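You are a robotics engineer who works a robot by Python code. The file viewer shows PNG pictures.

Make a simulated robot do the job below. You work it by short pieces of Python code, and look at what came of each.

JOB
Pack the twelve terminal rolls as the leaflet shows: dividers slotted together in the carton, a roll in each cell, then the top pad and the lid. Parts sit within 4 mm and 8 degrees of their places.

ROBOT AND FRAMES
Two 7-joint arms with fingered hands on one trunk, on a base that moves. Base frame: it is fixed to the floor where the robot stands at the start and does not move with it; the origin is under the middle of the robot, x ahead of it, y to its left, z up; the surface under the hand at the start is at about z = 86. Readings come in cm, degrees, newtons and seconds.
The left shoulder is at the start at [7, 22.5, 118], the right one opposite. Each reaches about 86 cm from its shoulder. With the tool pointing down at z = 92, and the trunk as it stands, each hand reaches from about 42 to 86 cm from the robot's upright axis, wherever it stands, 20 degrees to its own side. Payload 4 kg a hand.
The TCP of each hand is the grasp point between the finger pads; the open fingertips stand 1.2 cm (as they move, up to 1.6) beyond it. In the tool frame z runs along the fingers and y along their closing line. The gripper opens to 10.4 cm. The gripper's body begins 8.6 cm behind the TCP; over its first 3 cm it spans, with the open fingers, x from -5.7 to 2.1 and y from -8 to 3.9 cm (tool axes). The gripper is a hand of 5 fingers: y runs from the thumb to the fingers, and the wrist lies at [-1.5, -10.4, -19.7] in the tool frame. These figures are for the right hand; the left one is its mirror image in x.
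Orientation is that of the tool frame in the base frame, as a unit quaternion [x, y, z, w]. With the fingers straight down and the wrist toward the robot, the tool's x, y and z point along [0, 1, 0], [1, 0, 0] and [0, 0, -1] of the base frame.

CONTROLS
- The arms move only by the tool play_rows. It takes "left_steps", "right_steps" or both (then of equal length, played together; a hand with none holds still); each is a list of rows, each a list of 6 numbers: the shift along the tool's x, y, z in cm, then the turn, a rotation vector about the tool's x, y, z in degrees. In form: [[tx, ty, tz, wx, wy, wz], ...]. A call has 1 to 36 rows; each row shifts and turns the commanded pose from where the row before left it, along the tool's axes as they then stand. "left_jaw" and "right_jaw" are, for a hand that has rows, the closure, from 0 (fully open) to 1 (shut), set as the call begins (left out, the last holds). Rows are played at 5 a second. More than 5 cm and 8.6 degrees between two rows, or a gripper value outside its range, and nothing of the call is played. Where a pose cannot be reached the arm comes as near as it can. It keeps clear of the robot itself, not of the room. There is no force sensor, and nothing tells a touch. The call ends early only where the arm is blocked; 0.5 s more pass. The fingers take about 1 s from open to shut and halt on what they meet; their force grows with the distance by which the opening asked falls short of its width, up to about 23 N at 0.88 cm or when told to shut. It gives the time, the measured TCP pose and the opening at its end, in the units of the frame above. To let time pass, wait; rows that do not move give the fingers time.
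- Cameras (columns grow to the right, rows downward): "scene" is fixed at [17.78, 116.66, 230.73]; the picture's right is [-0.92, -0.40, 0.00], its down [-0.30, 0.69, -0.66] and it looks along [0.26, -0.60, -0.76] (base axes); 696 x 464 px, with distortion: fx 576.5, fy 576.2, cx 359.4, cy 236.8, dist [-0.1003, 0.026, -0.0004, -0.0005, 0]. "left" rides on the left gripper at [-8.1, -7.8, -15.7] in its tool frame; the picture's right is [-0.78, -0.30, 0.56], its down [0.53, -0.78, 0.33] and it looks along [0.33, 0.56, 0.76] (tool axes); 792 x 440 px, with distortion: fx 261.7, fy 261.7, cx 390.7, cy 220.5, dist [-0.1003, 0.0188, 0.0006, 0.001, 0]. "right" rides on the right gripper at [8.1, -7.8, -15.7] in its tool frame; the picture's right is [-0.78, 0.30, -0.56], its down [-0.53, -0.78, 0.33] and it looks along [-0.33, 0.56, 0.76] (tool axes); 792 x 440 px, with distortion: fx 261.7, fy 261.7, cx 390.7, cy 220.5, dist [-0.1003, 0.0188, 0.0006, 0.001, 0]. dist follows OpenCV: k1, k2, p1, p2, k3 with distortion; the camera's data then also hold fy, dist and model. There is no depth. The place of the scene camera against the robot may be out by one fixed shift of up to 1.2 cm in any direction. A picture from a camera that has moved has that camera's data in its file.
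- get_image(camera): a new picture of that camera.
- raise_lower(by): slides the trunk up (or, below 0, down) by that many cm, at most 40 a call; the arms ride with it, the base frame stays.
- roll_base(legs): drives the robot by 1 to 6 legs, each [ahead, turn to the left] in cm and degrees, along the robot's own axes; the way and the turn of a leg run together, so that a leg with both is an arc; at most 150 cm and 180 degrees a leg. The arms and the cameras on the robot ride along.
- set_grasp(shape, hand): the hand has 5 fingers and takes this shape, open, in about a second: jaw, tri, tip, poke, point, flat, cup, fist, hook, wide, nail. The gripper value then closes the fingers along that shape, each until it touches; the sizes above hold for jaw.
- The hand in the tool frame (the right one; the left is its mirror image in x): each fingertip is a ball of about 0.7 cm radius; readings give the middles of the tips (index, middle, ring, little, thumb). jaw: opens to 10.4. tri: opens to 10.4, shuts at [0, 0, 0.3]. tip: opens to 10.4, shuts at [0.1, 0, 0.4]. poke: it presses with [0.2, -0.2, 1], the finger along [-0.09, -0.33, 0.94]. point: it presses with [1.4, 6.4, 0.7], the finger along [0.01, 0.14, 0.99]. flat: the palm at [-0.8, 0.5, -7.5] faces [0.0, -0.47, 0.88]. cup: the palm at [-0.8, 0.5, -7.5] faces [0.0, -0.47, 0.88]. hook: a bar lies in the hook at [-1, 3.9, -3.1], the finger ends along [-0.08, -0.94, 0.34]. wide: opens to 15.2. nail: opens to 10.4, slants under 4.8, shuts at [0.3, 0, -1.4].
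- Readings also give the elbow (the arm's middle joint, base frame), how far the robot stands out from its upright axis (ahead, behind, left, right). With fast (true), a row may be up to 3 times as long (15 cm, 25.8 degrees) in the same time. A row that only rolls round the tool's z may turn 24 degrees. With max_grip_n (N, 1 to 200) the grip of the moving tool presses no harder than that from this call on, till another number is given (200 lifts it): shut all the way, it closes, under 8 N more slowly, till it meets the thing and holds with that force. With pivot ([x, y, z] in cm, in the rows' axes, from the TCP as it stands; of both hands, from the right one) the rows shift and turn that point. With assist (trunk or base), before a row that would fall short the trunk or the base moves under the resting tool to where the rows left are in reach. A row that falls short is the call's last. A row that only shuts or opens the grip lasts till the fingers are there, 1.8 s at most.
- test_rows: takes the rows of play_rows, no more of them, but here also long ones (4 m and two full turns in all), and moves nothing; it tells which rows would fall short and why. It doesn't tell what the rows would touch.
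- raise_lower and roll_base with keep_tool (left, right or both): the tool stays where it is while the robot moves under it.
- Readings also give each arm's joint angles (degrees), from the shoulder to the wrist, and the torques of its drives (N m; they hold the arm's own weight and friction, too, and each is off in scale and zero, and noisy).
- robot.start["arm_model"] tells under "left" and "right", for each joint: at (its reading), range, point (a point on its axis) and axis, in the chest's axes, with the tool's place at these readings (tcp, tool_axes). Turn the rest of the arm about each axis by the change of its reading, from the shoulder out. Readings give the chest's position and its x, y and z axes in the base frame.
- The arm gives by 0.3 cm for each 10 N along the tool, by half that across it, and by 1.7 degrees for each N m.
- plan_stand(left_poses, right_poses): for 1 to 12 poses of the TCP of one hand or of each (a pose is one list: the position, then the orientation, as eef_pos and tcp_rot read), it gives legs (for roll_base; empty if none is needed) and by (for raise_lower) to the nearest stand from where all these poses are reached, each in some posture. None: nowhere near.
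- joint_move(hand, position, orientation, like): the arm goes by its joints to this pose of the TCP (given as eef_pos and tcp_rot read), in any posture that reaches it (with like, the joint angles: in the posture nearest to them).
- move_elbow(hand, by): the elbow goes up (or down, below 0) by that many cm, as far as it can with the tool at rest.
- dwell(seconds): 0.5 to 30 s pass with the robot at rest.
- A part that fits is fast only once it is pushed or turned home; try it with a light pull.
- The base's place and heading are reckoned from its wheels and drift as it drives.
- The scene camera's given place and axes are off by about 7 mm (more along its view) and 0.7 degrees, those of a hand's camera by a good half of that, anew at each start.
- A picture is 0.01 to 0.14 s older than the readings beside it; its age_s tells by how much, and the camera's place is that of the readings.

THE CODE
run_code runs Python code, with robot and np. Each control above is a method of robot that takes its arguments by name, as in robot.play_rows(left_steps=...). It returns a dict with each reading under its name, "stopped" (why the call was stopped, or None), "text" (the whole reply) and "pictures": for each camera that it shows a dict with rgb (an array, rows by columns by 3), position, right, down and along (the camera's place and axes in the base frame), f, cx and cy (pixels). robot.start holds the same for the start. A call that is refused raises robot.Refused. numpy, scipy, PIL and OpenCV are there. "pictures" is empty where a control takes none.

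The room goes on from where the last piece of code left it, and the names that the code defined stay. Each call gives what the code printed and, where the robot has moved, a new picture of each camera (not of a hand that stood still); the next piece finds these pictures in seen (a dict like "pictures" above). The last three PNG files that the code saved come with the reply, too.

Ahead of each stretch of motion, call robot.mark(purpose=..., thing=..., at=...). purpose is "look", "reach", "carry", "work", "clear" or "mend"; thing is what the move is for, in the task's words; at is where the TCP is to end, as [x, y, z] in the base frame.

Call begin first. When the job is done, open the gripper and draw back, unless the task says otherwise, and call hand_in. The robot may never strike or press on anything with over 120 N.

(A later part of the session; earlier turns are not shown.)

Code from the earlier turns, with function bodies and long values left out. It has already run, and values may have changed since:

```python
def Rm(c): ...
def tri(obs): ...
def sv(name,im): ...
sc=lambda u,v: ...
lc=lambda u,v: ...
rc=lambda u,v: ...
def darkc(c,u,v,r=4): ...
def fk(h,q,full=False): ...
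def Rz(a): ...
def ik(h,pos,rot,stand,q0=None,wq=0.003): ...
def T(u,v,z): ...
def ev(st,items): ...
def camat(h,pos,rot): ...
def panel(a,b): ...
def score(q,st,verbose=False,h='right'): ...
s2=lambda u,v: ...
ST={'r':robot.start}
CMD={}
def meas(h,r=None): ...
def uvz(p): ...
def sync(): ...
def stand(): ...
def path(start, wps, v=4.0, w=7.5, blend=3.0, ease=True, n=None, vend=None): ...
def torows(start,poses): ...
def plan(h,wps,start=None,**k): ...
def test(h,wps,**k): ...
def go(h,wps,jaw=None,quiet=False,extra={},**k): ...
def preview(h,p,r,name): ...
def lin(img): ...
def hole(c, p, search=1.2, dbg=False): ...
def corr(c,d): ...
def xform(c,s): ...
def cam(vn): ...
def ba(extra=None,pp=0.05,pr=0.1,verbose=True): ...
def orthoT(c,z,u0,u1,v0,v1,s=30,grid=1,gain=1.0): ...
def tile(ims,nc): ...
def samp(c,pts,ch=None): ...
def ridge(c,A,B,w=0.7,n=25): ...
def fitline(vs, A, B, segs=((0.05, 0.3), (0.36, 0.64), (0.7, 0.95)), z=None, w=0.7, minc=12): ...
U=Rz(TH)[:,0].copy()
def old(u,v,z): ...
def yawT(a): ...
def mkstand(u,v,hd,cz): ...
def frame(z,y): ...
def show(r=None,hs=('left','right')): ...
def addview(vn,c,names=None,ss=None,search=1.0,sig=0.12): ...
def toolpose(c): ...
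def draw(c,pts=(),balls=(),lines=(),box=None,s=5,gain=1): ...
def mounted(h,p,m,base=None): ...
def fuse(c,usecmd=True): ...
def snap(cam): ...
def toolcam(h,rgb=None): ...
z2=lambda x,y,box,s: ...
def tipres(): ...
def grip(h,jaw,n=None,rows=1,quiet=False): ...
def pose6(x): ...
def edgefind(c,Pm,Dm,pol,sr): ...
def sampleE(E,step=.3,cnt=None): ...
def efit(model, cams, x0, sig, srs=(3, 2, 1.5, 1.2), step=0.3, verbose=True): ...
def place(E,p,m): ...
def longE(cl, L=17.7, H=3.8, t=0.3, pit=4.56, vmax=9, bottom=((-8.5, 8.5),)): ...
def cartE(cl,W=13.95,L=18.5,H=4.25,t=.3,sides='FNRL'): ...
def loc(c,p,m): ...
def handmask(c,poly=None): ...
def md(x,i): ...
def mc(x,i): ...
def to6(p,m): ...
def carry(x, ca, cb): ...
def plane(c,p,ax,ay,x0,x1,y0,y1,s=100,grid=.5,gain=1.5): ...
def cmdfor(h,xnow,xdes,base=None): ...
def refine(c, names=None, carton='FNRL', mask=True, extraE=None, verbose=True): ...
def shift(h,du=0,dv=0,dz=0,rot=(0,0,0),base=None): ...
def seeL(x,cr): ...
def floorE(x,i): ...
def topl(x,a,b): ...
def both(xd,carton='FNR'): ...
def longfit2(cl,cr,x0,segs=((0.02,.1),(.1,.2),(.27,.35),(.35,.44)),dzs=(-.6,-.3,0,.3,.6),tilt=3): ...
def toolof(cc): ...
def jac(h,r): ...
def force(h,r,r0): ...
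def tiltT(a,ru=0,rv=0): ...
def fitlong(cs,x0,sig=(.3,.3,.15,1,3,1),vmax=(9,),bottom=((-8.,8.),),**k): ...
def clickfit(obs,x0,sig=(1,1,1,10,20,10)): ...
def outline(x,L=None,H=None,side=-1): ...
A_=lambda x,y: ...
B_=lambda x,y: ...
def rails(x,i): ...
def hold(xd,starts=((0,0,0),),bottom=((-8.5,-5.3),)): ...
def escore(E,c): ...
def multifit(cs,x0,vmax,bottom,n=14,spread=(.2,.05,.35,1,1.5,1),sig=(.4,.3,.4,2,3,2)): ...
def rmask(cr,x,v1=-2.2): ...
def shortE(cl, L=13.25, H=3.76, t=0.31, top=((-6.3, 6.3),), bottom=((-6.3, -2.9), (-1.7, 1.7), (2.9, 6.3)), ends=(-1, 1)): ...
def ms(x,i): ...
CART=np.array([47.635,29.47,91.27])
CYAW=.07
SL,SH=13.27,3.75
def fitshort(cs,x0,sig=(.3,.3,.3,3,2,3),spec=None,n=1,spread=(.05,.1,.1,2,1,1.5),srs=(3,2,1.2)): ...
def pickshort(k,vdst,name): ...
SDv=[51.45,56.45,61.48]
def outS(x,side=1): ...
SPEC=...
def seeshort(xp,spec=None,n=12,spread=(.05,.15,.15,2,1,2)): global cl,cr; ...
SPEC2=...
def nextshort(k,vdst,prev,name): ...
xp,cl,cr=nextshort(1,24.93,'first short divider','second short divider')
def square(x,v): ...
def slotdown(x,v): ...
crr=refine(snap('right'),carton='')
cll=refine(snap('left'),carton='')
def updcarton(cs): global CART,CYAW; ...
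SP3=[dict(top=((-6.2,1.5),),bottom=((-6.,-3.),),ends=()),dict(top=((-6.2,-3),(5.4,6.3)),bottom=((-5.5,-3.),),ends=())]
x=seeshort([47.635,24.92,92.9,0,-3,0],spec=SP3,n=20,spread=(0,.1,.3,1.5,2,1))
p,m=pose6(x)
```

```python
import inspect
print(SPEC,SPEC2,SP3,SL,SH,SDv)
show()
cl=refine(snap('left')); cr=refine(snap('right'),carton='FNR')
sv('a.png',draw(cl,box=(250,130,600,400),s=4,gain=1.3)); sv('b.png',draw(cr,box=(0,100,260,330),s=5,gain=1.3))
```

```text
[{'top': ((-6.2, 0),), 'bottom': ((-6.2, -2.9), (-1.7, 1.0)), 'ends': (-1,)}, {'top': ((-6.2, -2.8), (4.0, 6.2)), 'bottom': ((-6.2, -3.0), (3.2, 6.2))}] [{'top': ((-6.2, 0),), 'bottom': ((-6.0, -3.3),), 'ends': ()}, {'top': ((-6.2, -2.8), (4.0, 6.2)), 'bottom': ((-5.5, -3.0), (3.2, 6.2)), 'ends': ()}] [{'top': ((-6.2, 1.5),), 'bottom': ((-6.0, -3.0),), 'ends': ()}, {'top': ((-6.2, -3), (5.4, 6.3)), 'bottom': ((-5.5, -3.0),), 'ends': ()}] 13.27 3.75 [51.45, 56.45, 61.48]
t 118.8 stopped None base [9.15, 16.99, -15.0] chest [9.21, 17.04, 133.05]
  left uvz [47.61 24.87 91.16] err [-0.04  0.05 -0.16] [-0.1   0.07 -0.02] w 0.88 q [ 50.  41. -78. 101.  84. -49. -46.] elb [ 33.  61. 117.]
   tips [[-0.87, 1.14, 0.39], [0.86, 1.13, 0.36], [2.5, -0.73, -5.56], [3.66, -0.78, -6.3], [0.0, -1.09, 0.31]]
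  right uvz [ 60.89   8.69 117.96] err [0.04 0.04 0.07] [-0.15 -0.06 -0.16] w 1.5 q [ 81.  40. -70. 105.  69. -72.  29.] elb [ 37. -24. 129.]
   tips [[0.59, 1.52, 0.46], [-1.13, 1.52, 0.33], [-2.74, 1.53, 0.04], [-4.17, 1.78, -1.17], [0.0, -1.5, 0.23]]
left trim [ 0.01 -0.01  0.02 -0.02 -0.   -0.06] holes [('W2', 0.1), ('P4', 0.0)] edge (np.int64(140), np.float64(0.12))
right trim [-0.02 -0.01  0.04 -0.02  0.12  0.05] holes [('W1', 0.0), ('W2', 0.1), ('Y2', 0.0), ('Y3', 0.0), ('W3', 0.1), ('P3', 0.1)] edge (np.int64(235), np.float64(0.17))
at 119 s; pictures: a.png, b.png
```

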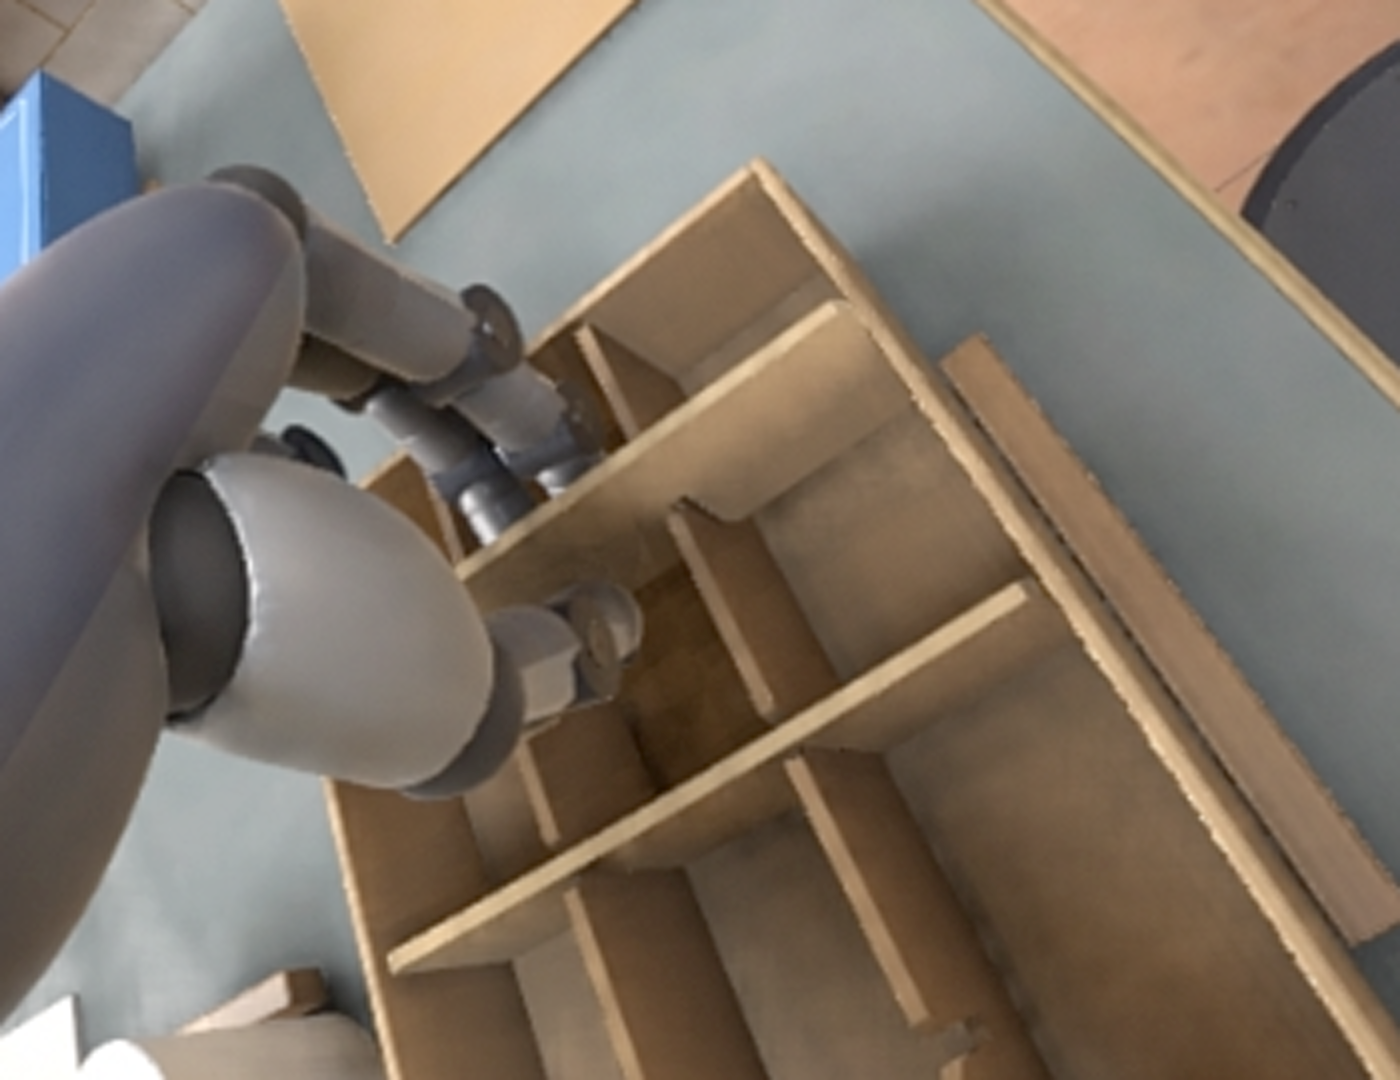

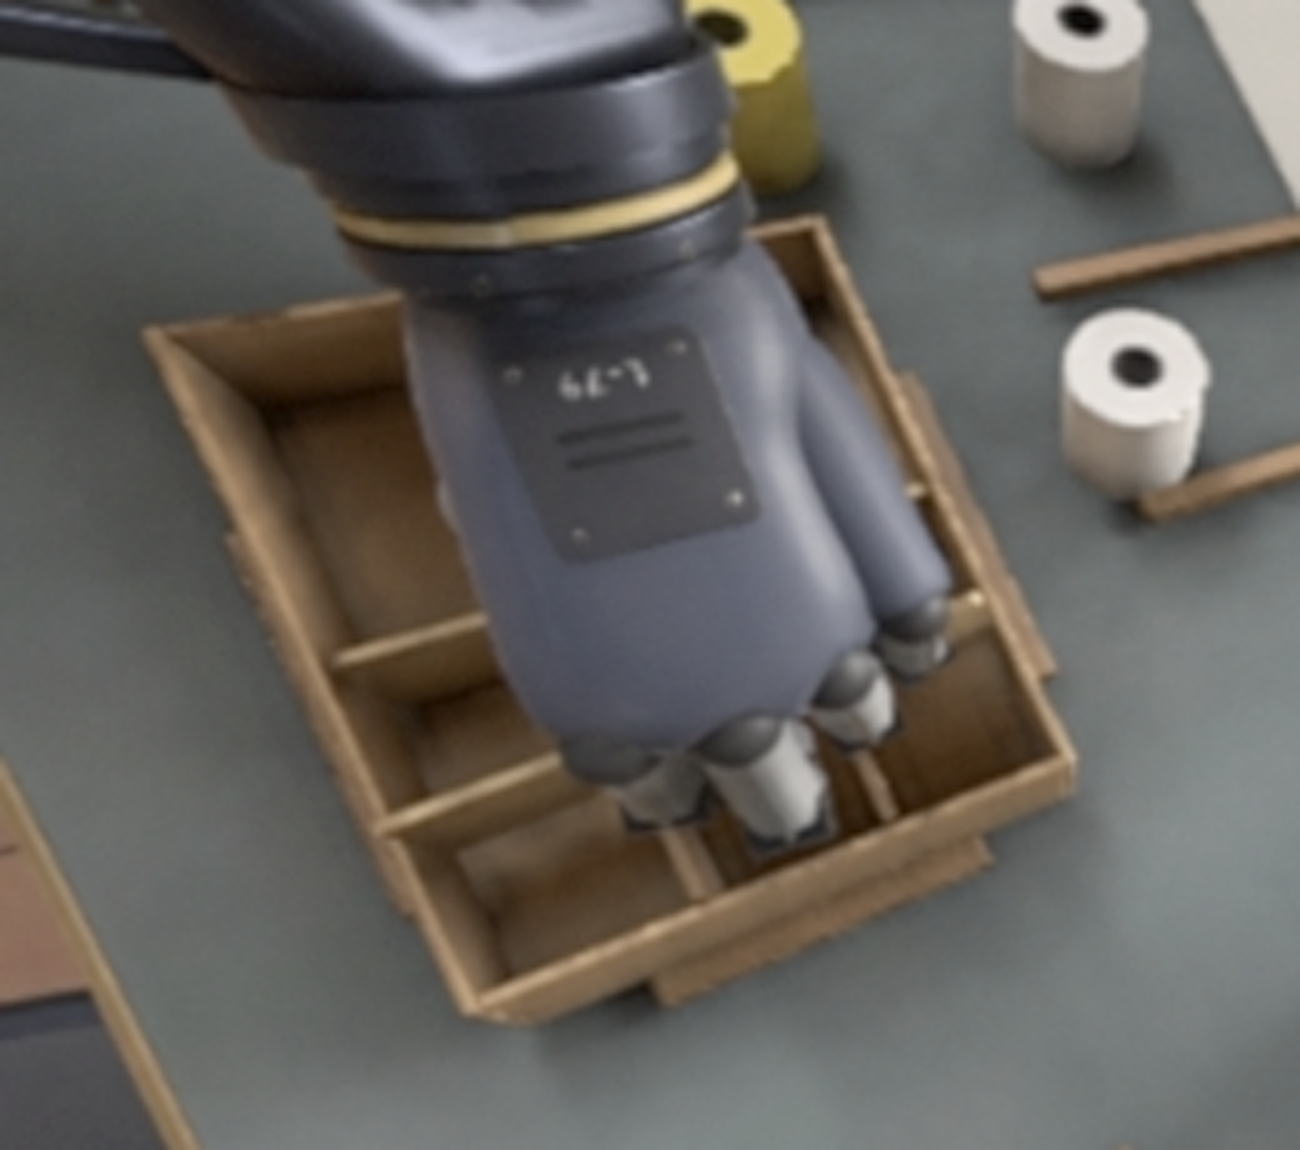

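```python
x=seeshort([47.63,24.8,93.01,1.7,-4.4,1.5],spec=SP3,n=14,spread=(.05,.1,.15,1.5,2,1))
p,m=pose6(x)
for a,b in [(-6.635,0),(6.635,0),(-6.635,-3.75),(6.635,-3.75),(-2.28,-3.75),(2.28,-3.75)]: print(a,b,uvz(p+m@np.array([a,0,b])))
sv('c.png',tile([plane(cl,T(47.67,24.85+.155,91.04),-U,np.array([0,0,1.]),-3,7.5,-4.5,3,s=90),plane(cr,T(47.67,24.85-.155,91.04),U,np.array([0,0,1.]),-7.5,7.5,-4.5,3,s=63)],1))
```

```text
 fit [47.59, 24.89, 93.16, 1.65, -6.18, 2.55] score 923
 tool [47.64 24.86 91.26] [12.24, 1.72, 5.97, 2.98, 0.48, 0.35, -0.01]
-6.635 0 [41.   24.6  92.44]
6.635 0 [54.18 25.17 93.87]
-6.635 -3.75 [41.41 24.72 88.71]
6.635 -3.75 [54.59 25.29 90.15]
-2.28 -3.75 [45.73 24.91 89.18]
2.28 -3.75 [50.26 25.1  89.68]
at 119 s; pictures: a.png, b.png, c.png
```

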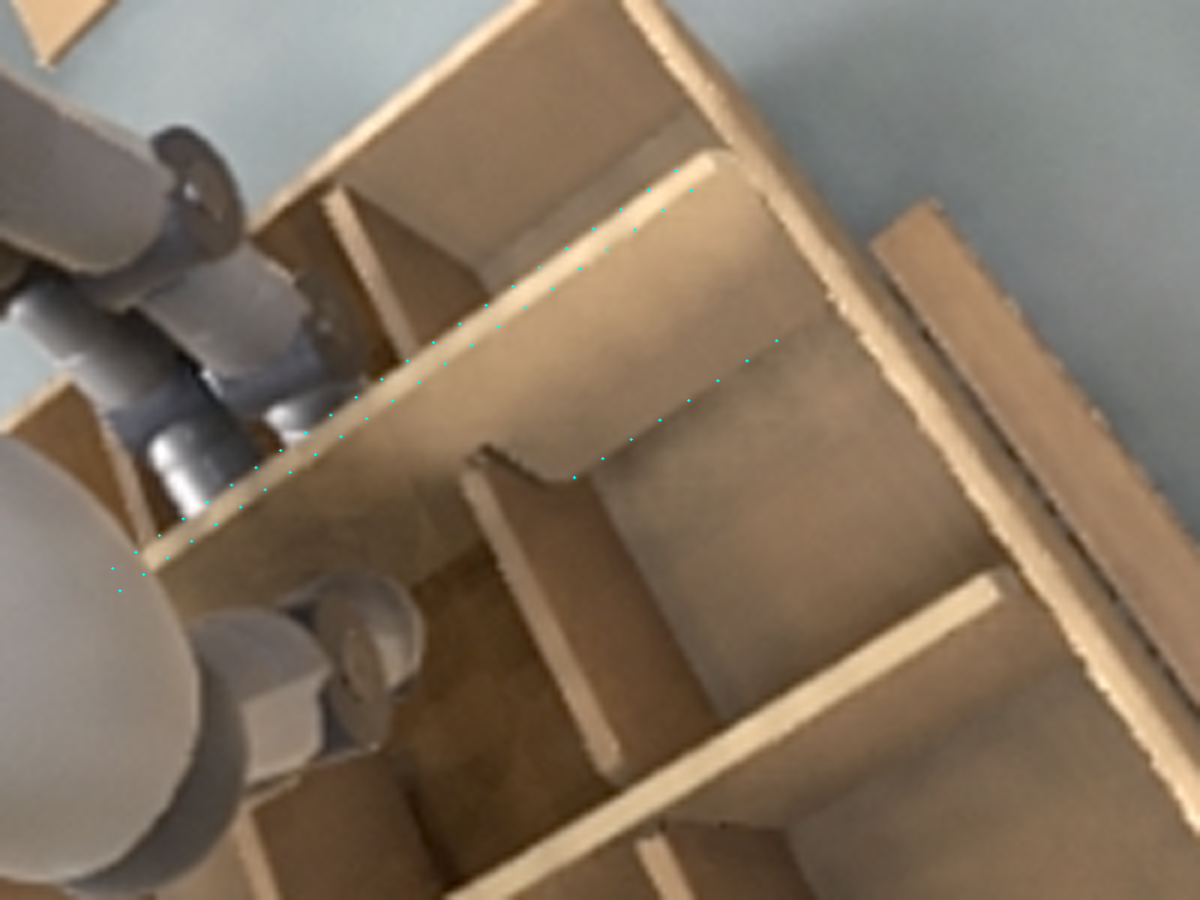

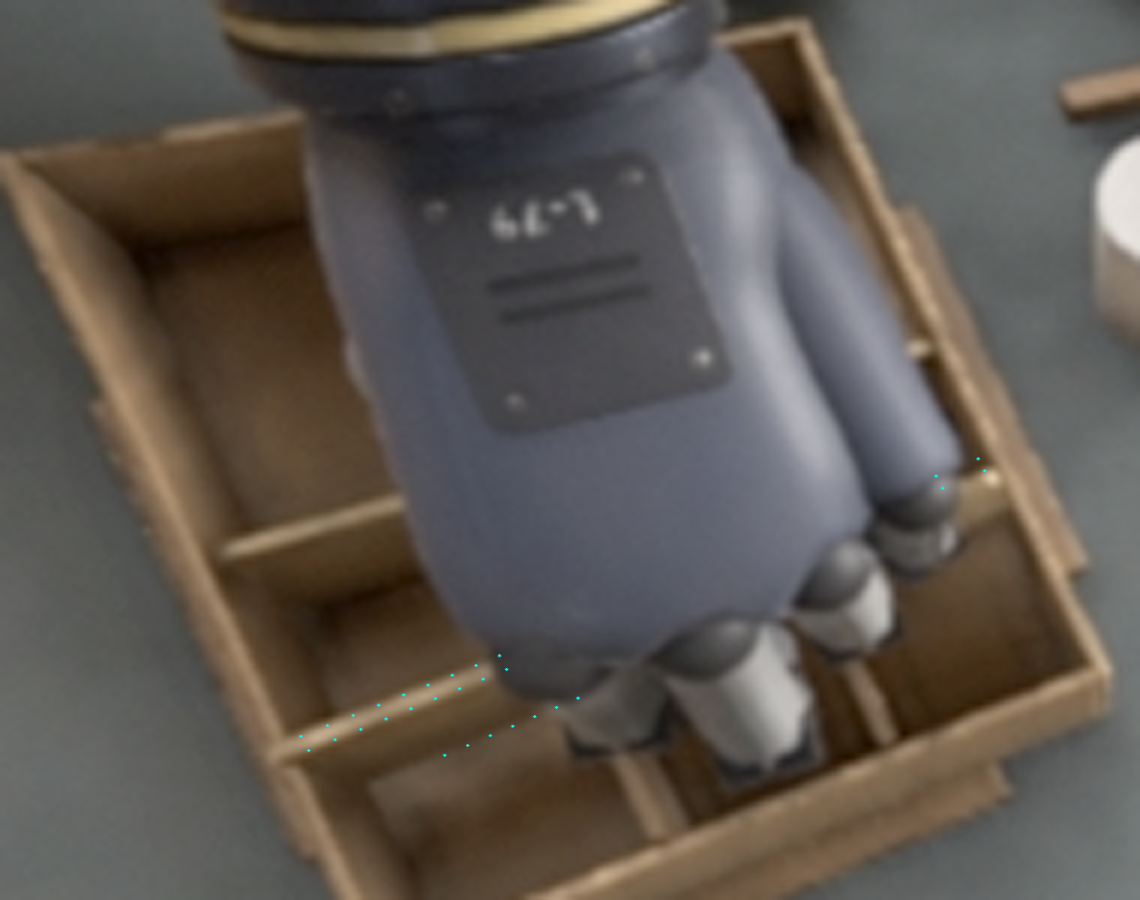

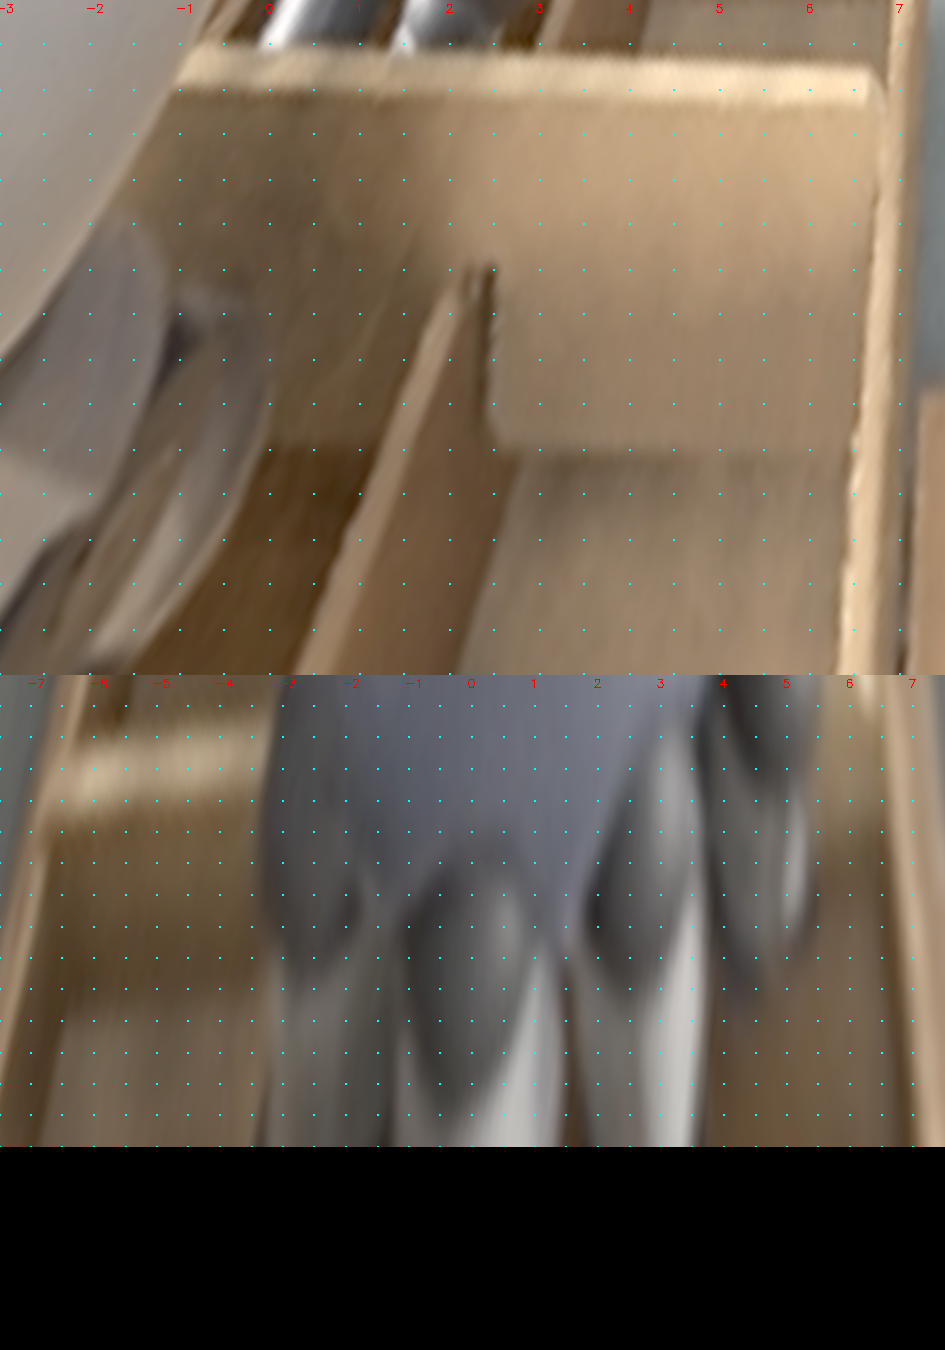

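```python
robot.mark(purpose='mend',thing='second short divider',at=T(48.35,24.85,91.9).tolist())
go('left',[shift('left',0.05,0,2.6)+(1.5,),shift('left',.7,0,3.25)+(1.2,)],blend=.6,quiet=True)
grip('left',1,15,quiet=True); r0=ST['r']; show(hs=('left',))
go('left',[shift('left',0,0,-1.2)],v=.4)
print('F',force('left',ST['r'],r0))
x=seeshort([47.63,24.82,92.6,1,-2,1],spec=SPEC2,n=14,spread=(.05,.1,.3,1.5,2,1))
```

```text
t 120.9 stopped None base [9.15, 16.99, -15.0] chest [9.21, 17.04, 133.05]
  left uvz [48.33 24.98 94.43] err [-0.01  0.16 -0.14] [-0.21 -0.05  0.09] w 0.0 q [ 53.  42. -77. 103.  86. -52. -44.] elb [ 33.  62. 118.]
   tips [[-0.95, 0.33, 0.37], [0.97, 0.23, 0.29], [2.5, -0.73, -5.56], [3.76, -0.78, -6.24], [0.04, -0.68, 0.26]]
t 122.4 stopped None base [9.15, 16.99, -15.0] chest [9.19, 17.05, 133.05]
  left uvz [48.27 24.99 93.26] err [-0.08  0.17 -0.11] [-0.21 -0.05  0.09] w 0.0 q [ 52.  42. -77. 102.  86. -52. -45.] elb [ 33.  61. 118.]
   tips [[-0.91, 0.34, 0.48], [1.0, 0.02, 0.21], [2.47, -0.54, -6.51], [3.71, -0.49, -7.09], [0.0, -0.09, 0.19]]
F [-0.04  0.29 -0.05]
 fit [47.67, 24.85, 92.09, -3.83, -0.81, -0.43] score 531
 tool [48.32 24.86 93.33] [12.71, 1.14, 6.13, 2.87, 0.46, 0.36, 0.04]
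at 122 s; pictures: scene, left, a.png, b.png
```

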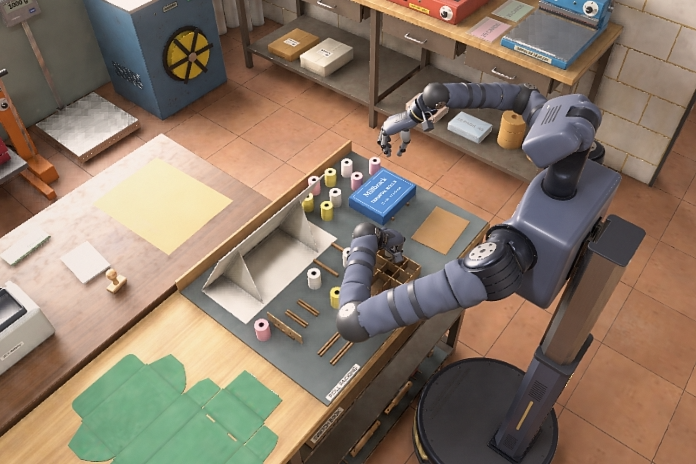

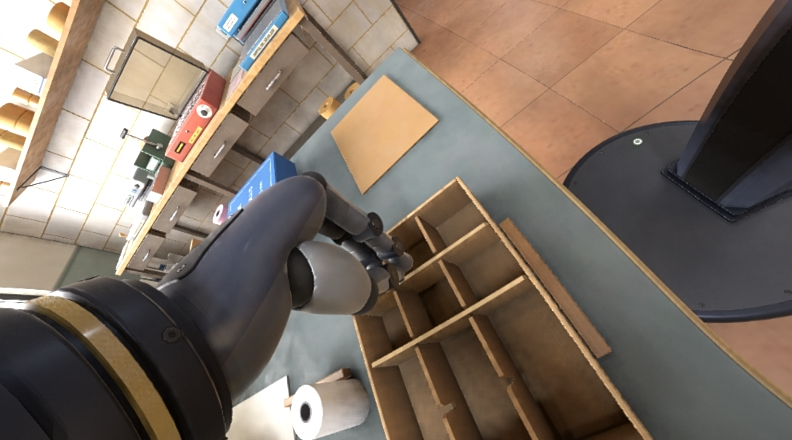

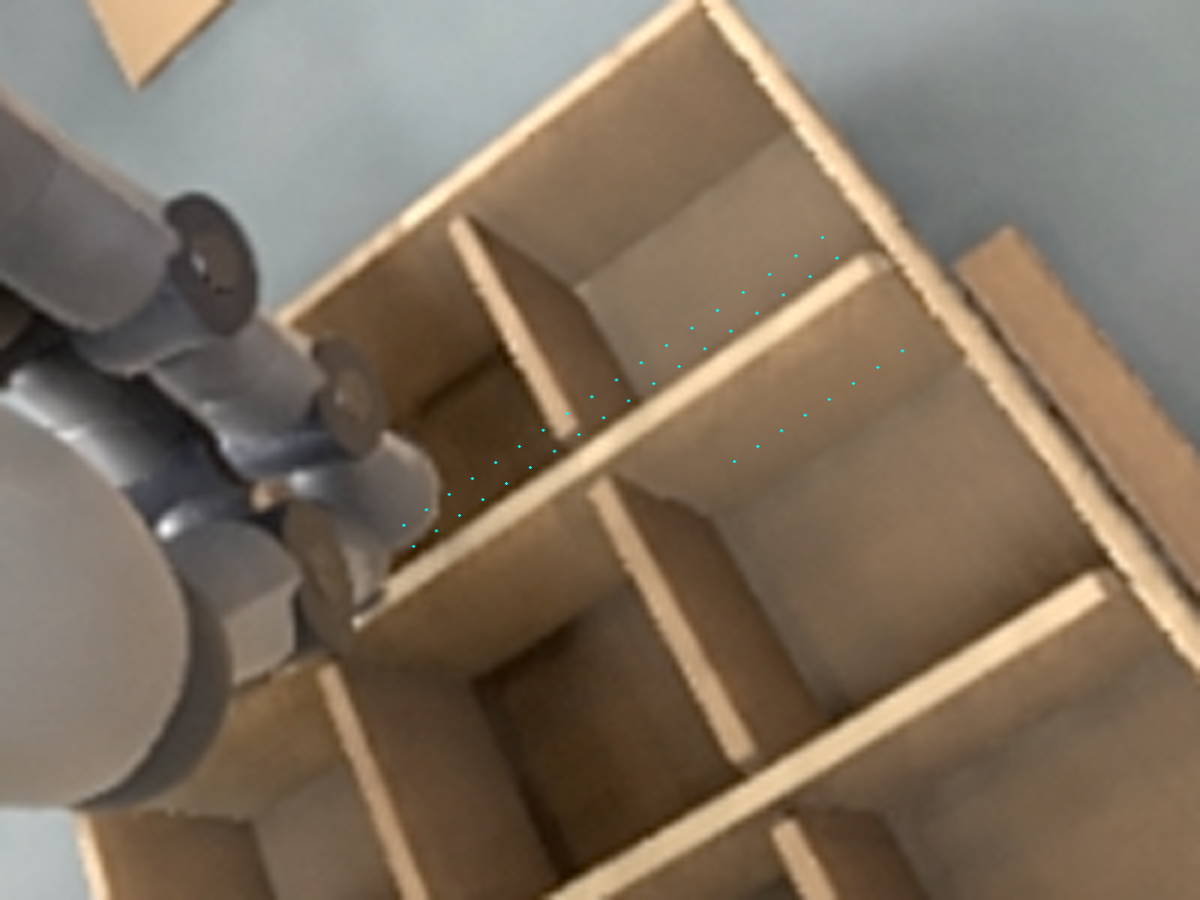

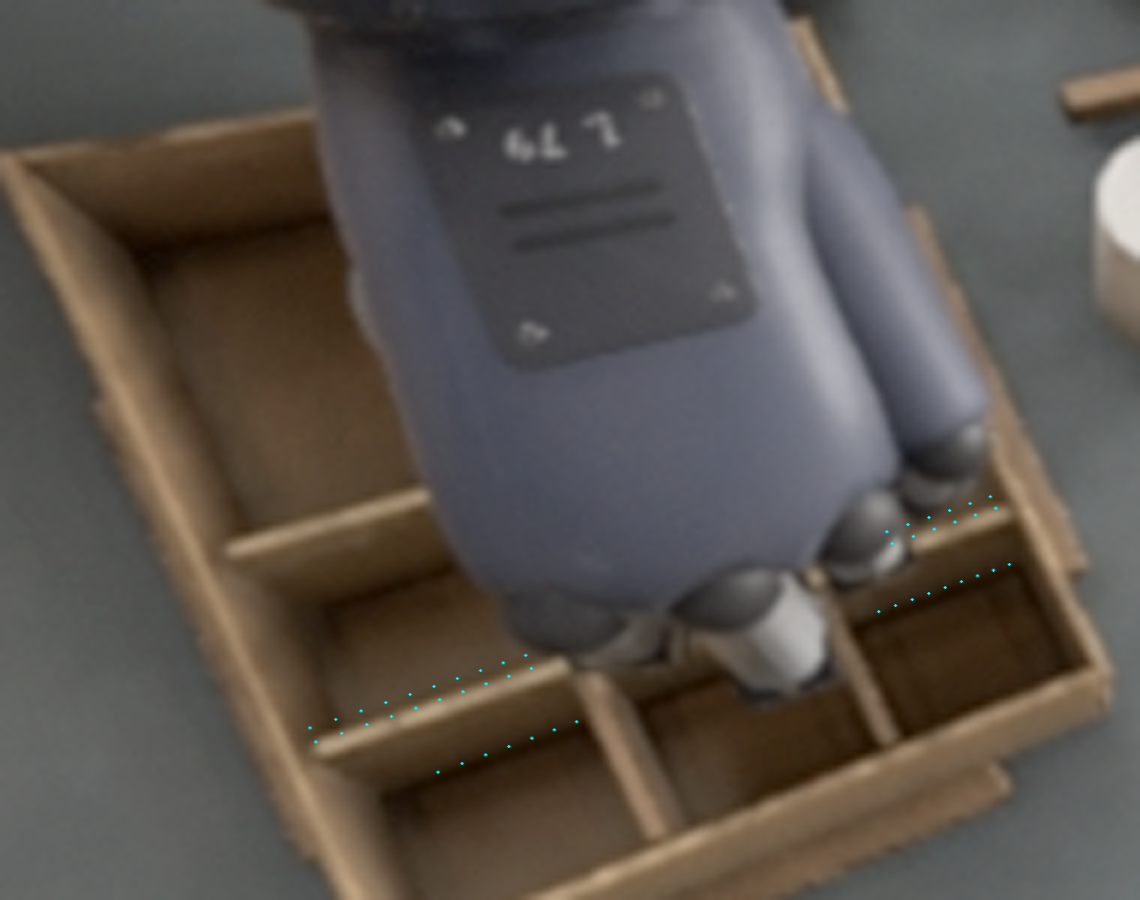

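```python
x=seeshort([47.65,24.85,91.04,0,0,0],spec=SPEC2,n=8,spread=(.03,.08,.08,1,.5,.5))
updcarton([cl,cr]); print(CART,CYAW)
sv('c.png',tile([orthoT(cl,91.04,40,55,19,40,45,1,1.3),orthoT(cr,91.04,40,55,19,40,45,1,1.3)],1))
```

```text
fit [47.64, 24.86, 91.1, 0.61, -0.1, -0.25] score 1526
 tool [48.32 24.86 93.33] [12.71, 1.14, 6.13, 2.87, 0.46, 0.36, 0.04]
 x [47.67, 29.41, 0.22] 
 sd [0.0, 0.0, 0.02] n 511 med px 0.16 inl 0.88
[47.67 29.41 91.27] 0.21593069226738112
at 122 s; pictures: a.png, b.png, c.png
```

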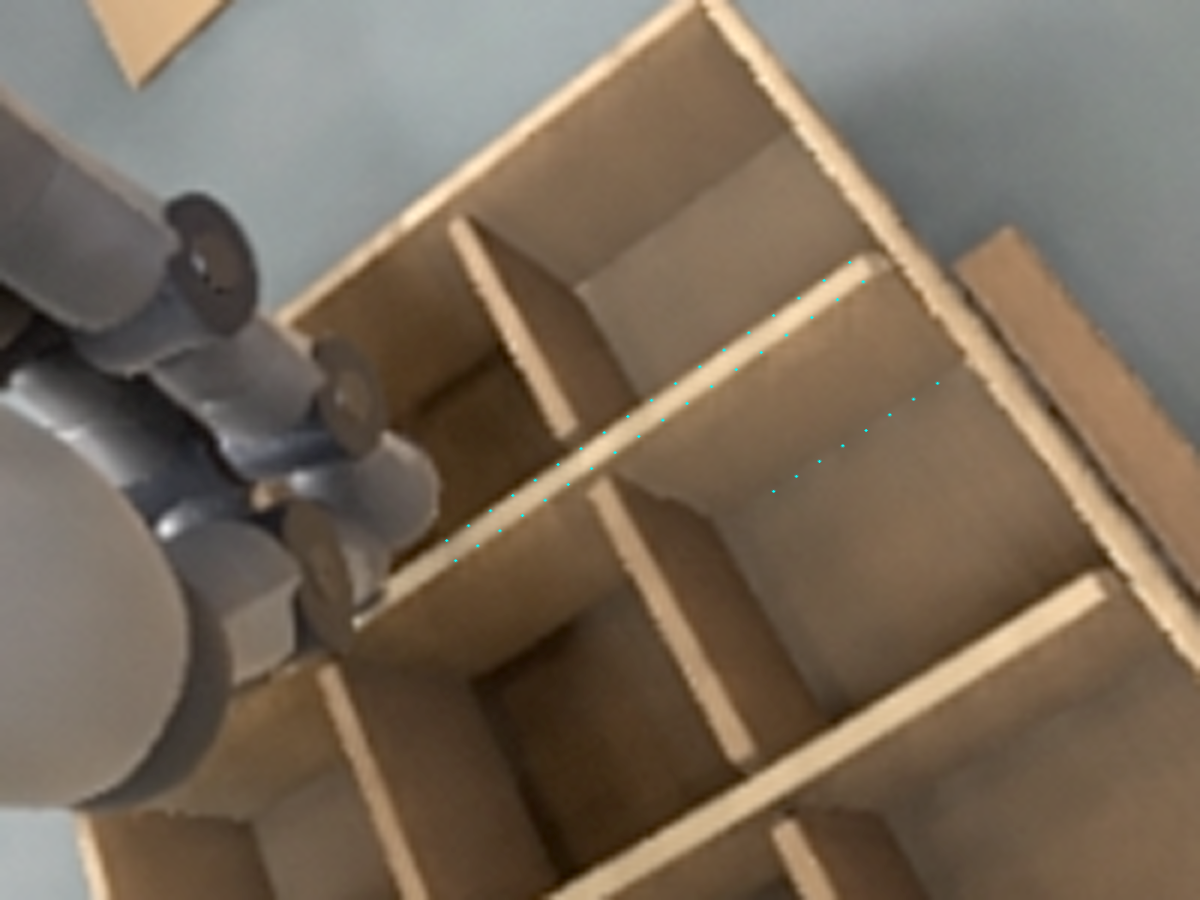

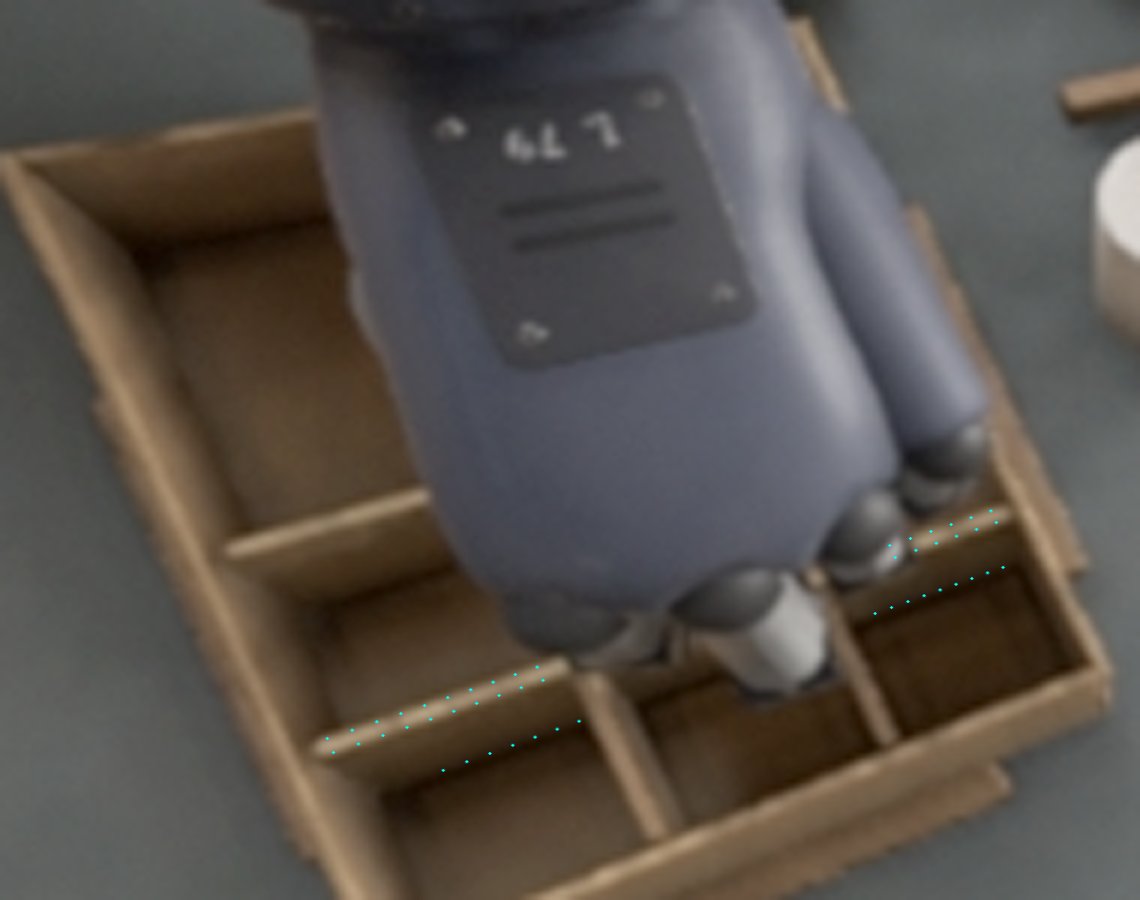

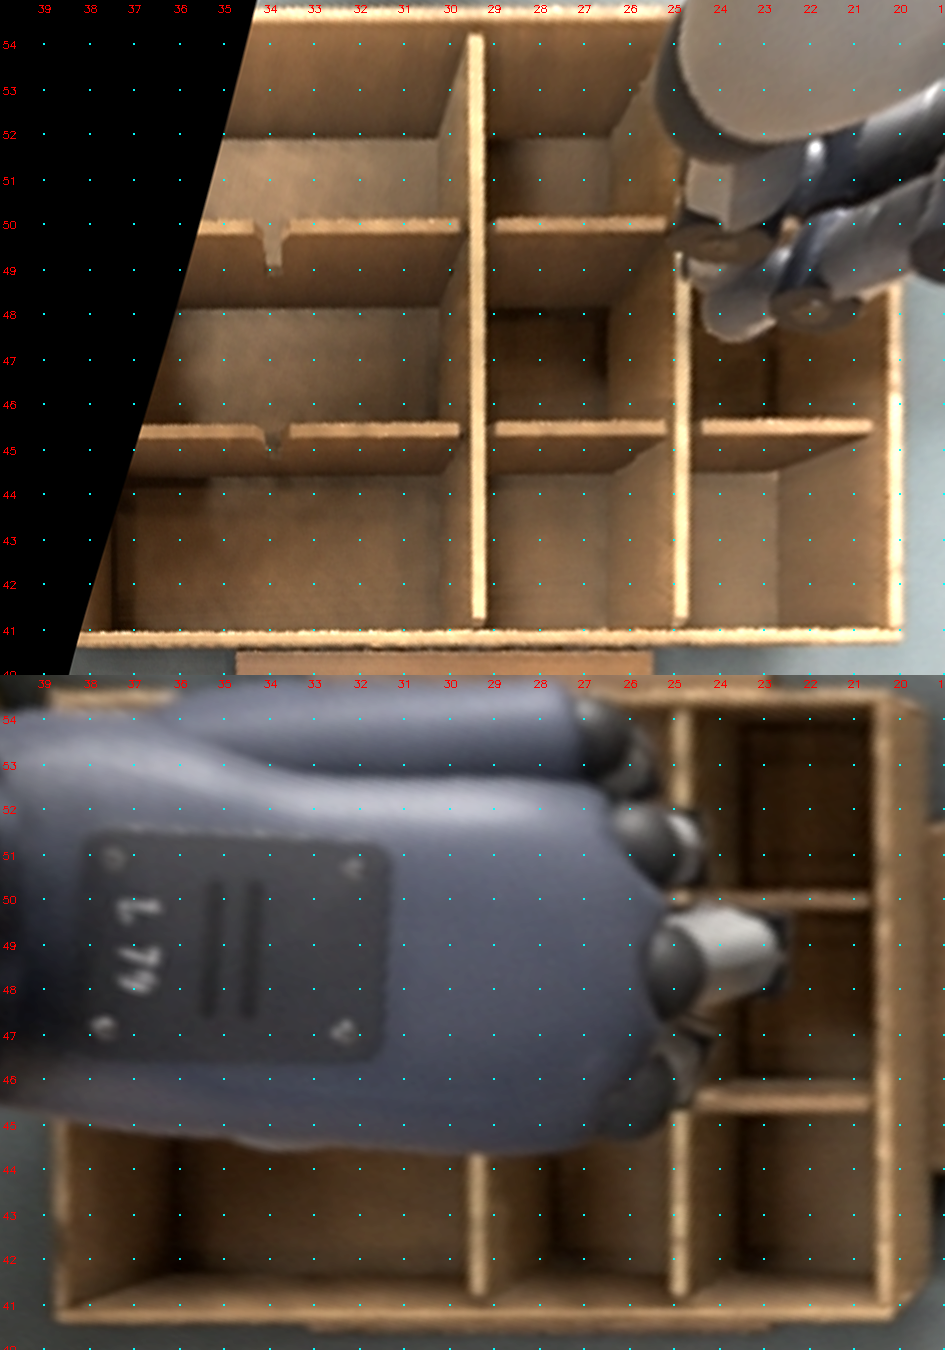

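```python
name='third short divider'
g=T(59.57,SDv[2]-.2,90.3)
robot.mark(purpose='reach',thing=name,at=g.tolist())
go('left',[shift('left',0,1,5)+(2.5,),(g+[0,0,7.5],yawT(-90)),(g+[0,0,2.2],yawT(-90),2.5)],blend=3,jaw=.83)
c=refine(snap('left'),carton='',names=['Y1','W1','W2'],verbose=True); print('above',uvz(toolof(c)[0]-CMD['left'][0]))
xg,ln=fitshort([c],[59.58,SDv[2],90.78,0,0,0],sig=(.2,.3,.02,3,.05,1),spec=[dict(bottom=((-6.3,-4.2),),ends=(-1,))],n=5,spread=(.03,.1,0,1.5,0,.3)); print('tool',uvz(toolof(c)[0]))
sv('c.png',draw(c,lines=ln[0],box=(290,190,540,350),s=5,gain=1.3))
```

```text
t 126.4 stopped None base [9.15, 16.99, -15.0] chest [9.39, 17.1, 132.82]
  left uvz [59.72 61.56 92.48] err [ 0.15  0.28 -0.02] [-0.13  0.1   0.13] w 1.72 q [  58.   49.  -65.   40.  114.  -83. -108.] elb [ 32.  65. 121.]
   tips [[-0.87, 1.66, 0.45], [0.9, 1.63, 0.47], [2.52, -0.67, -5.52], [3.64, -0.85, -6.15], [0.03, -1.66, 0.32]]
left trim [-0.07  0.    0.04 -0.07 -0.02  0.01] holes [('Y1', 0.1), ('W1', 0.1), ('W2', 0.1)] edge None
above [ 0.19  0.12 -0.04]
 fit [59.58, 61.44, 90.78, -0.16, 0.0, -0.1] score 755
tool [59.76 61.4  92.46]
at 126 s; pictures: scene, left, c.png
```

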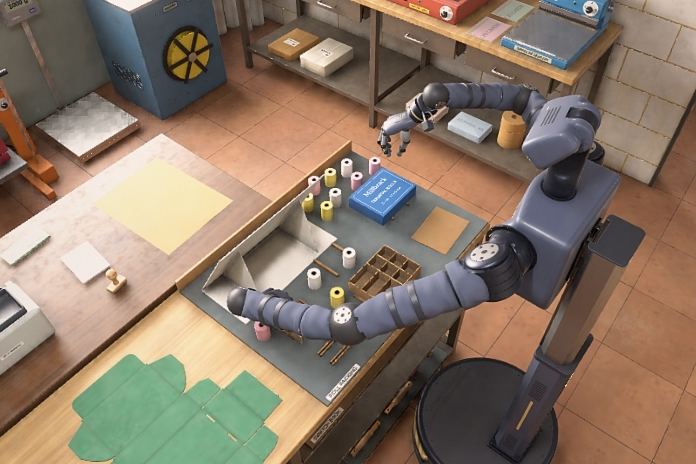

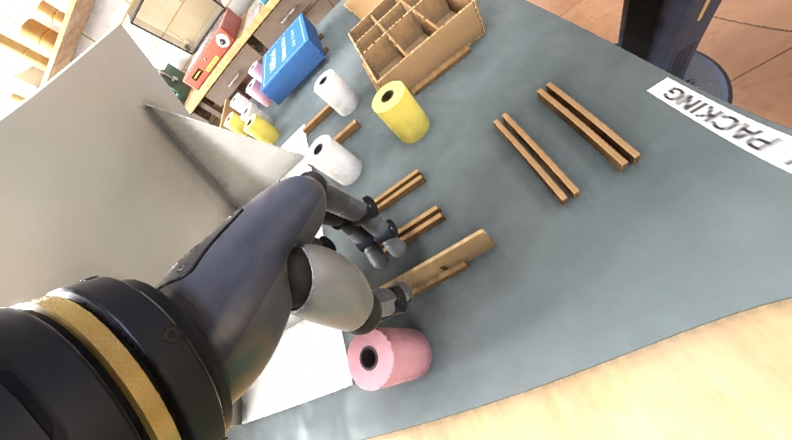

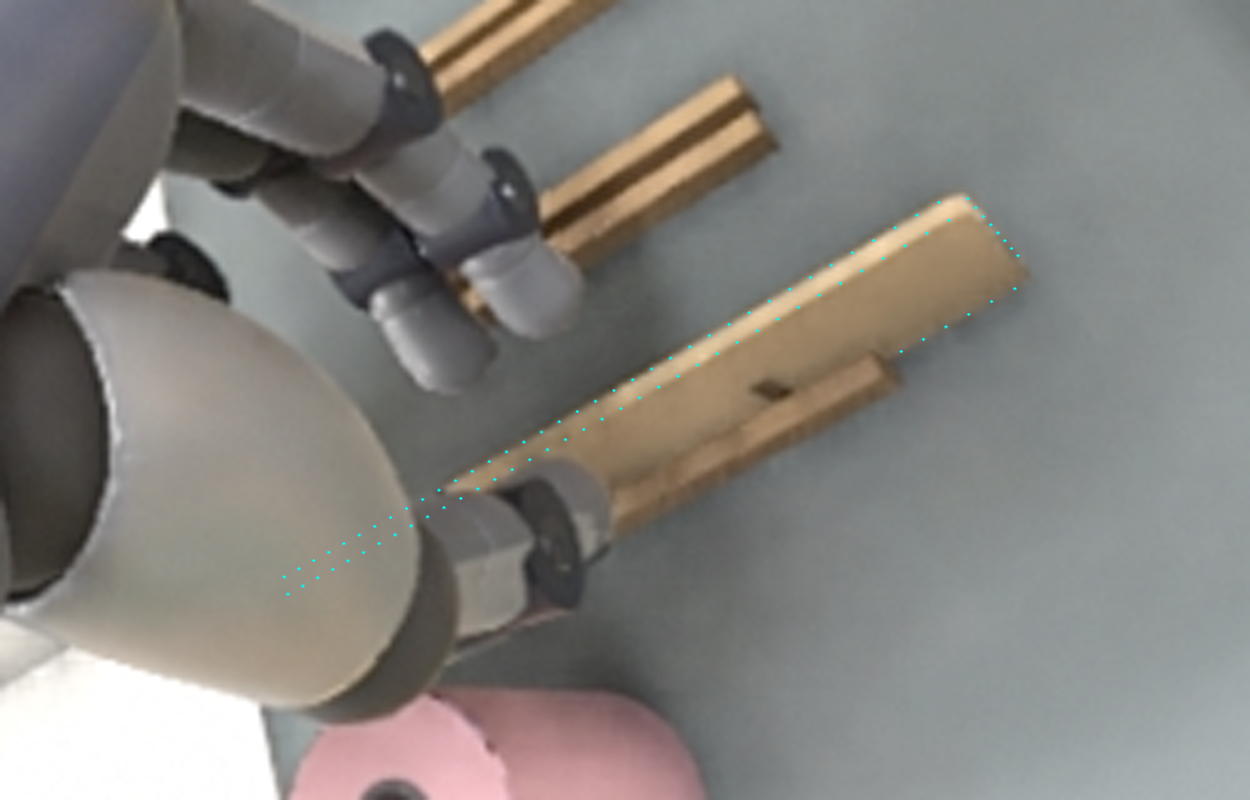

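```python
xp,cl,cr=pickshort(2,33.97,name)
x=seeshort(xp)
```

```text
t 129.1 stopped None base [9.15, 16.99, -15.0] chest [9.39, 17.08, 132.82]
  left uvz [59.65 61.35 90.23] err [ 0.08  0.07 -0.07] [-0.13  0.1   0.13] w 0.01 q [  56.   46.  -65.   35.  113.  -83. -111.] elb [ 33.  64. 120.]
   tips [[-1.0, 0.64, 0.34], [0.88, 0.58, 0.39], [2.51, -0.71, -5.99], [3.54, -0.69, -6.58], [0.01, -0.86, 0.34]]
 fit [59.62, 61.43, 90.78, 1.08, -0.0, 0.03] score 536
tool [59.74 61.35 90.3 ]
t 132.8 stopped None base [9.15, 16.99, -15.0] chest [9.27, 17.03, 133.18]
  left uvz [47.82 34.1  94.91] err [ 0.15  0.33 -0.19] [-0.13  0.1   0.13] w 0.01 q [ 51.  55. -74. 106.  92. -54. -50.] elb [ 29.  67. 120.]
   tips [[-0.8, 0.58, 0.46], [0.88, 0.58, 0.39], [2.46, -0.43, -6.62], [3.7, -0.49, -7.08], [0.01, -0.86, 0.34]]
pred [47.7  33.98 95.47  1.09  0.06  0.05] tool [47.81 33.89 94.99]
 fit [47.74, 33.98, 95.5, 2.05, 1.26, 0.46] score 1421
 tool [47.81 33.89 94.99] [11.0, 3.93, 6.19, 2.51, 0.6, 0.31, -0.07]
at 133 s; pictures: scene, left, c.png, a.png, b.png
```

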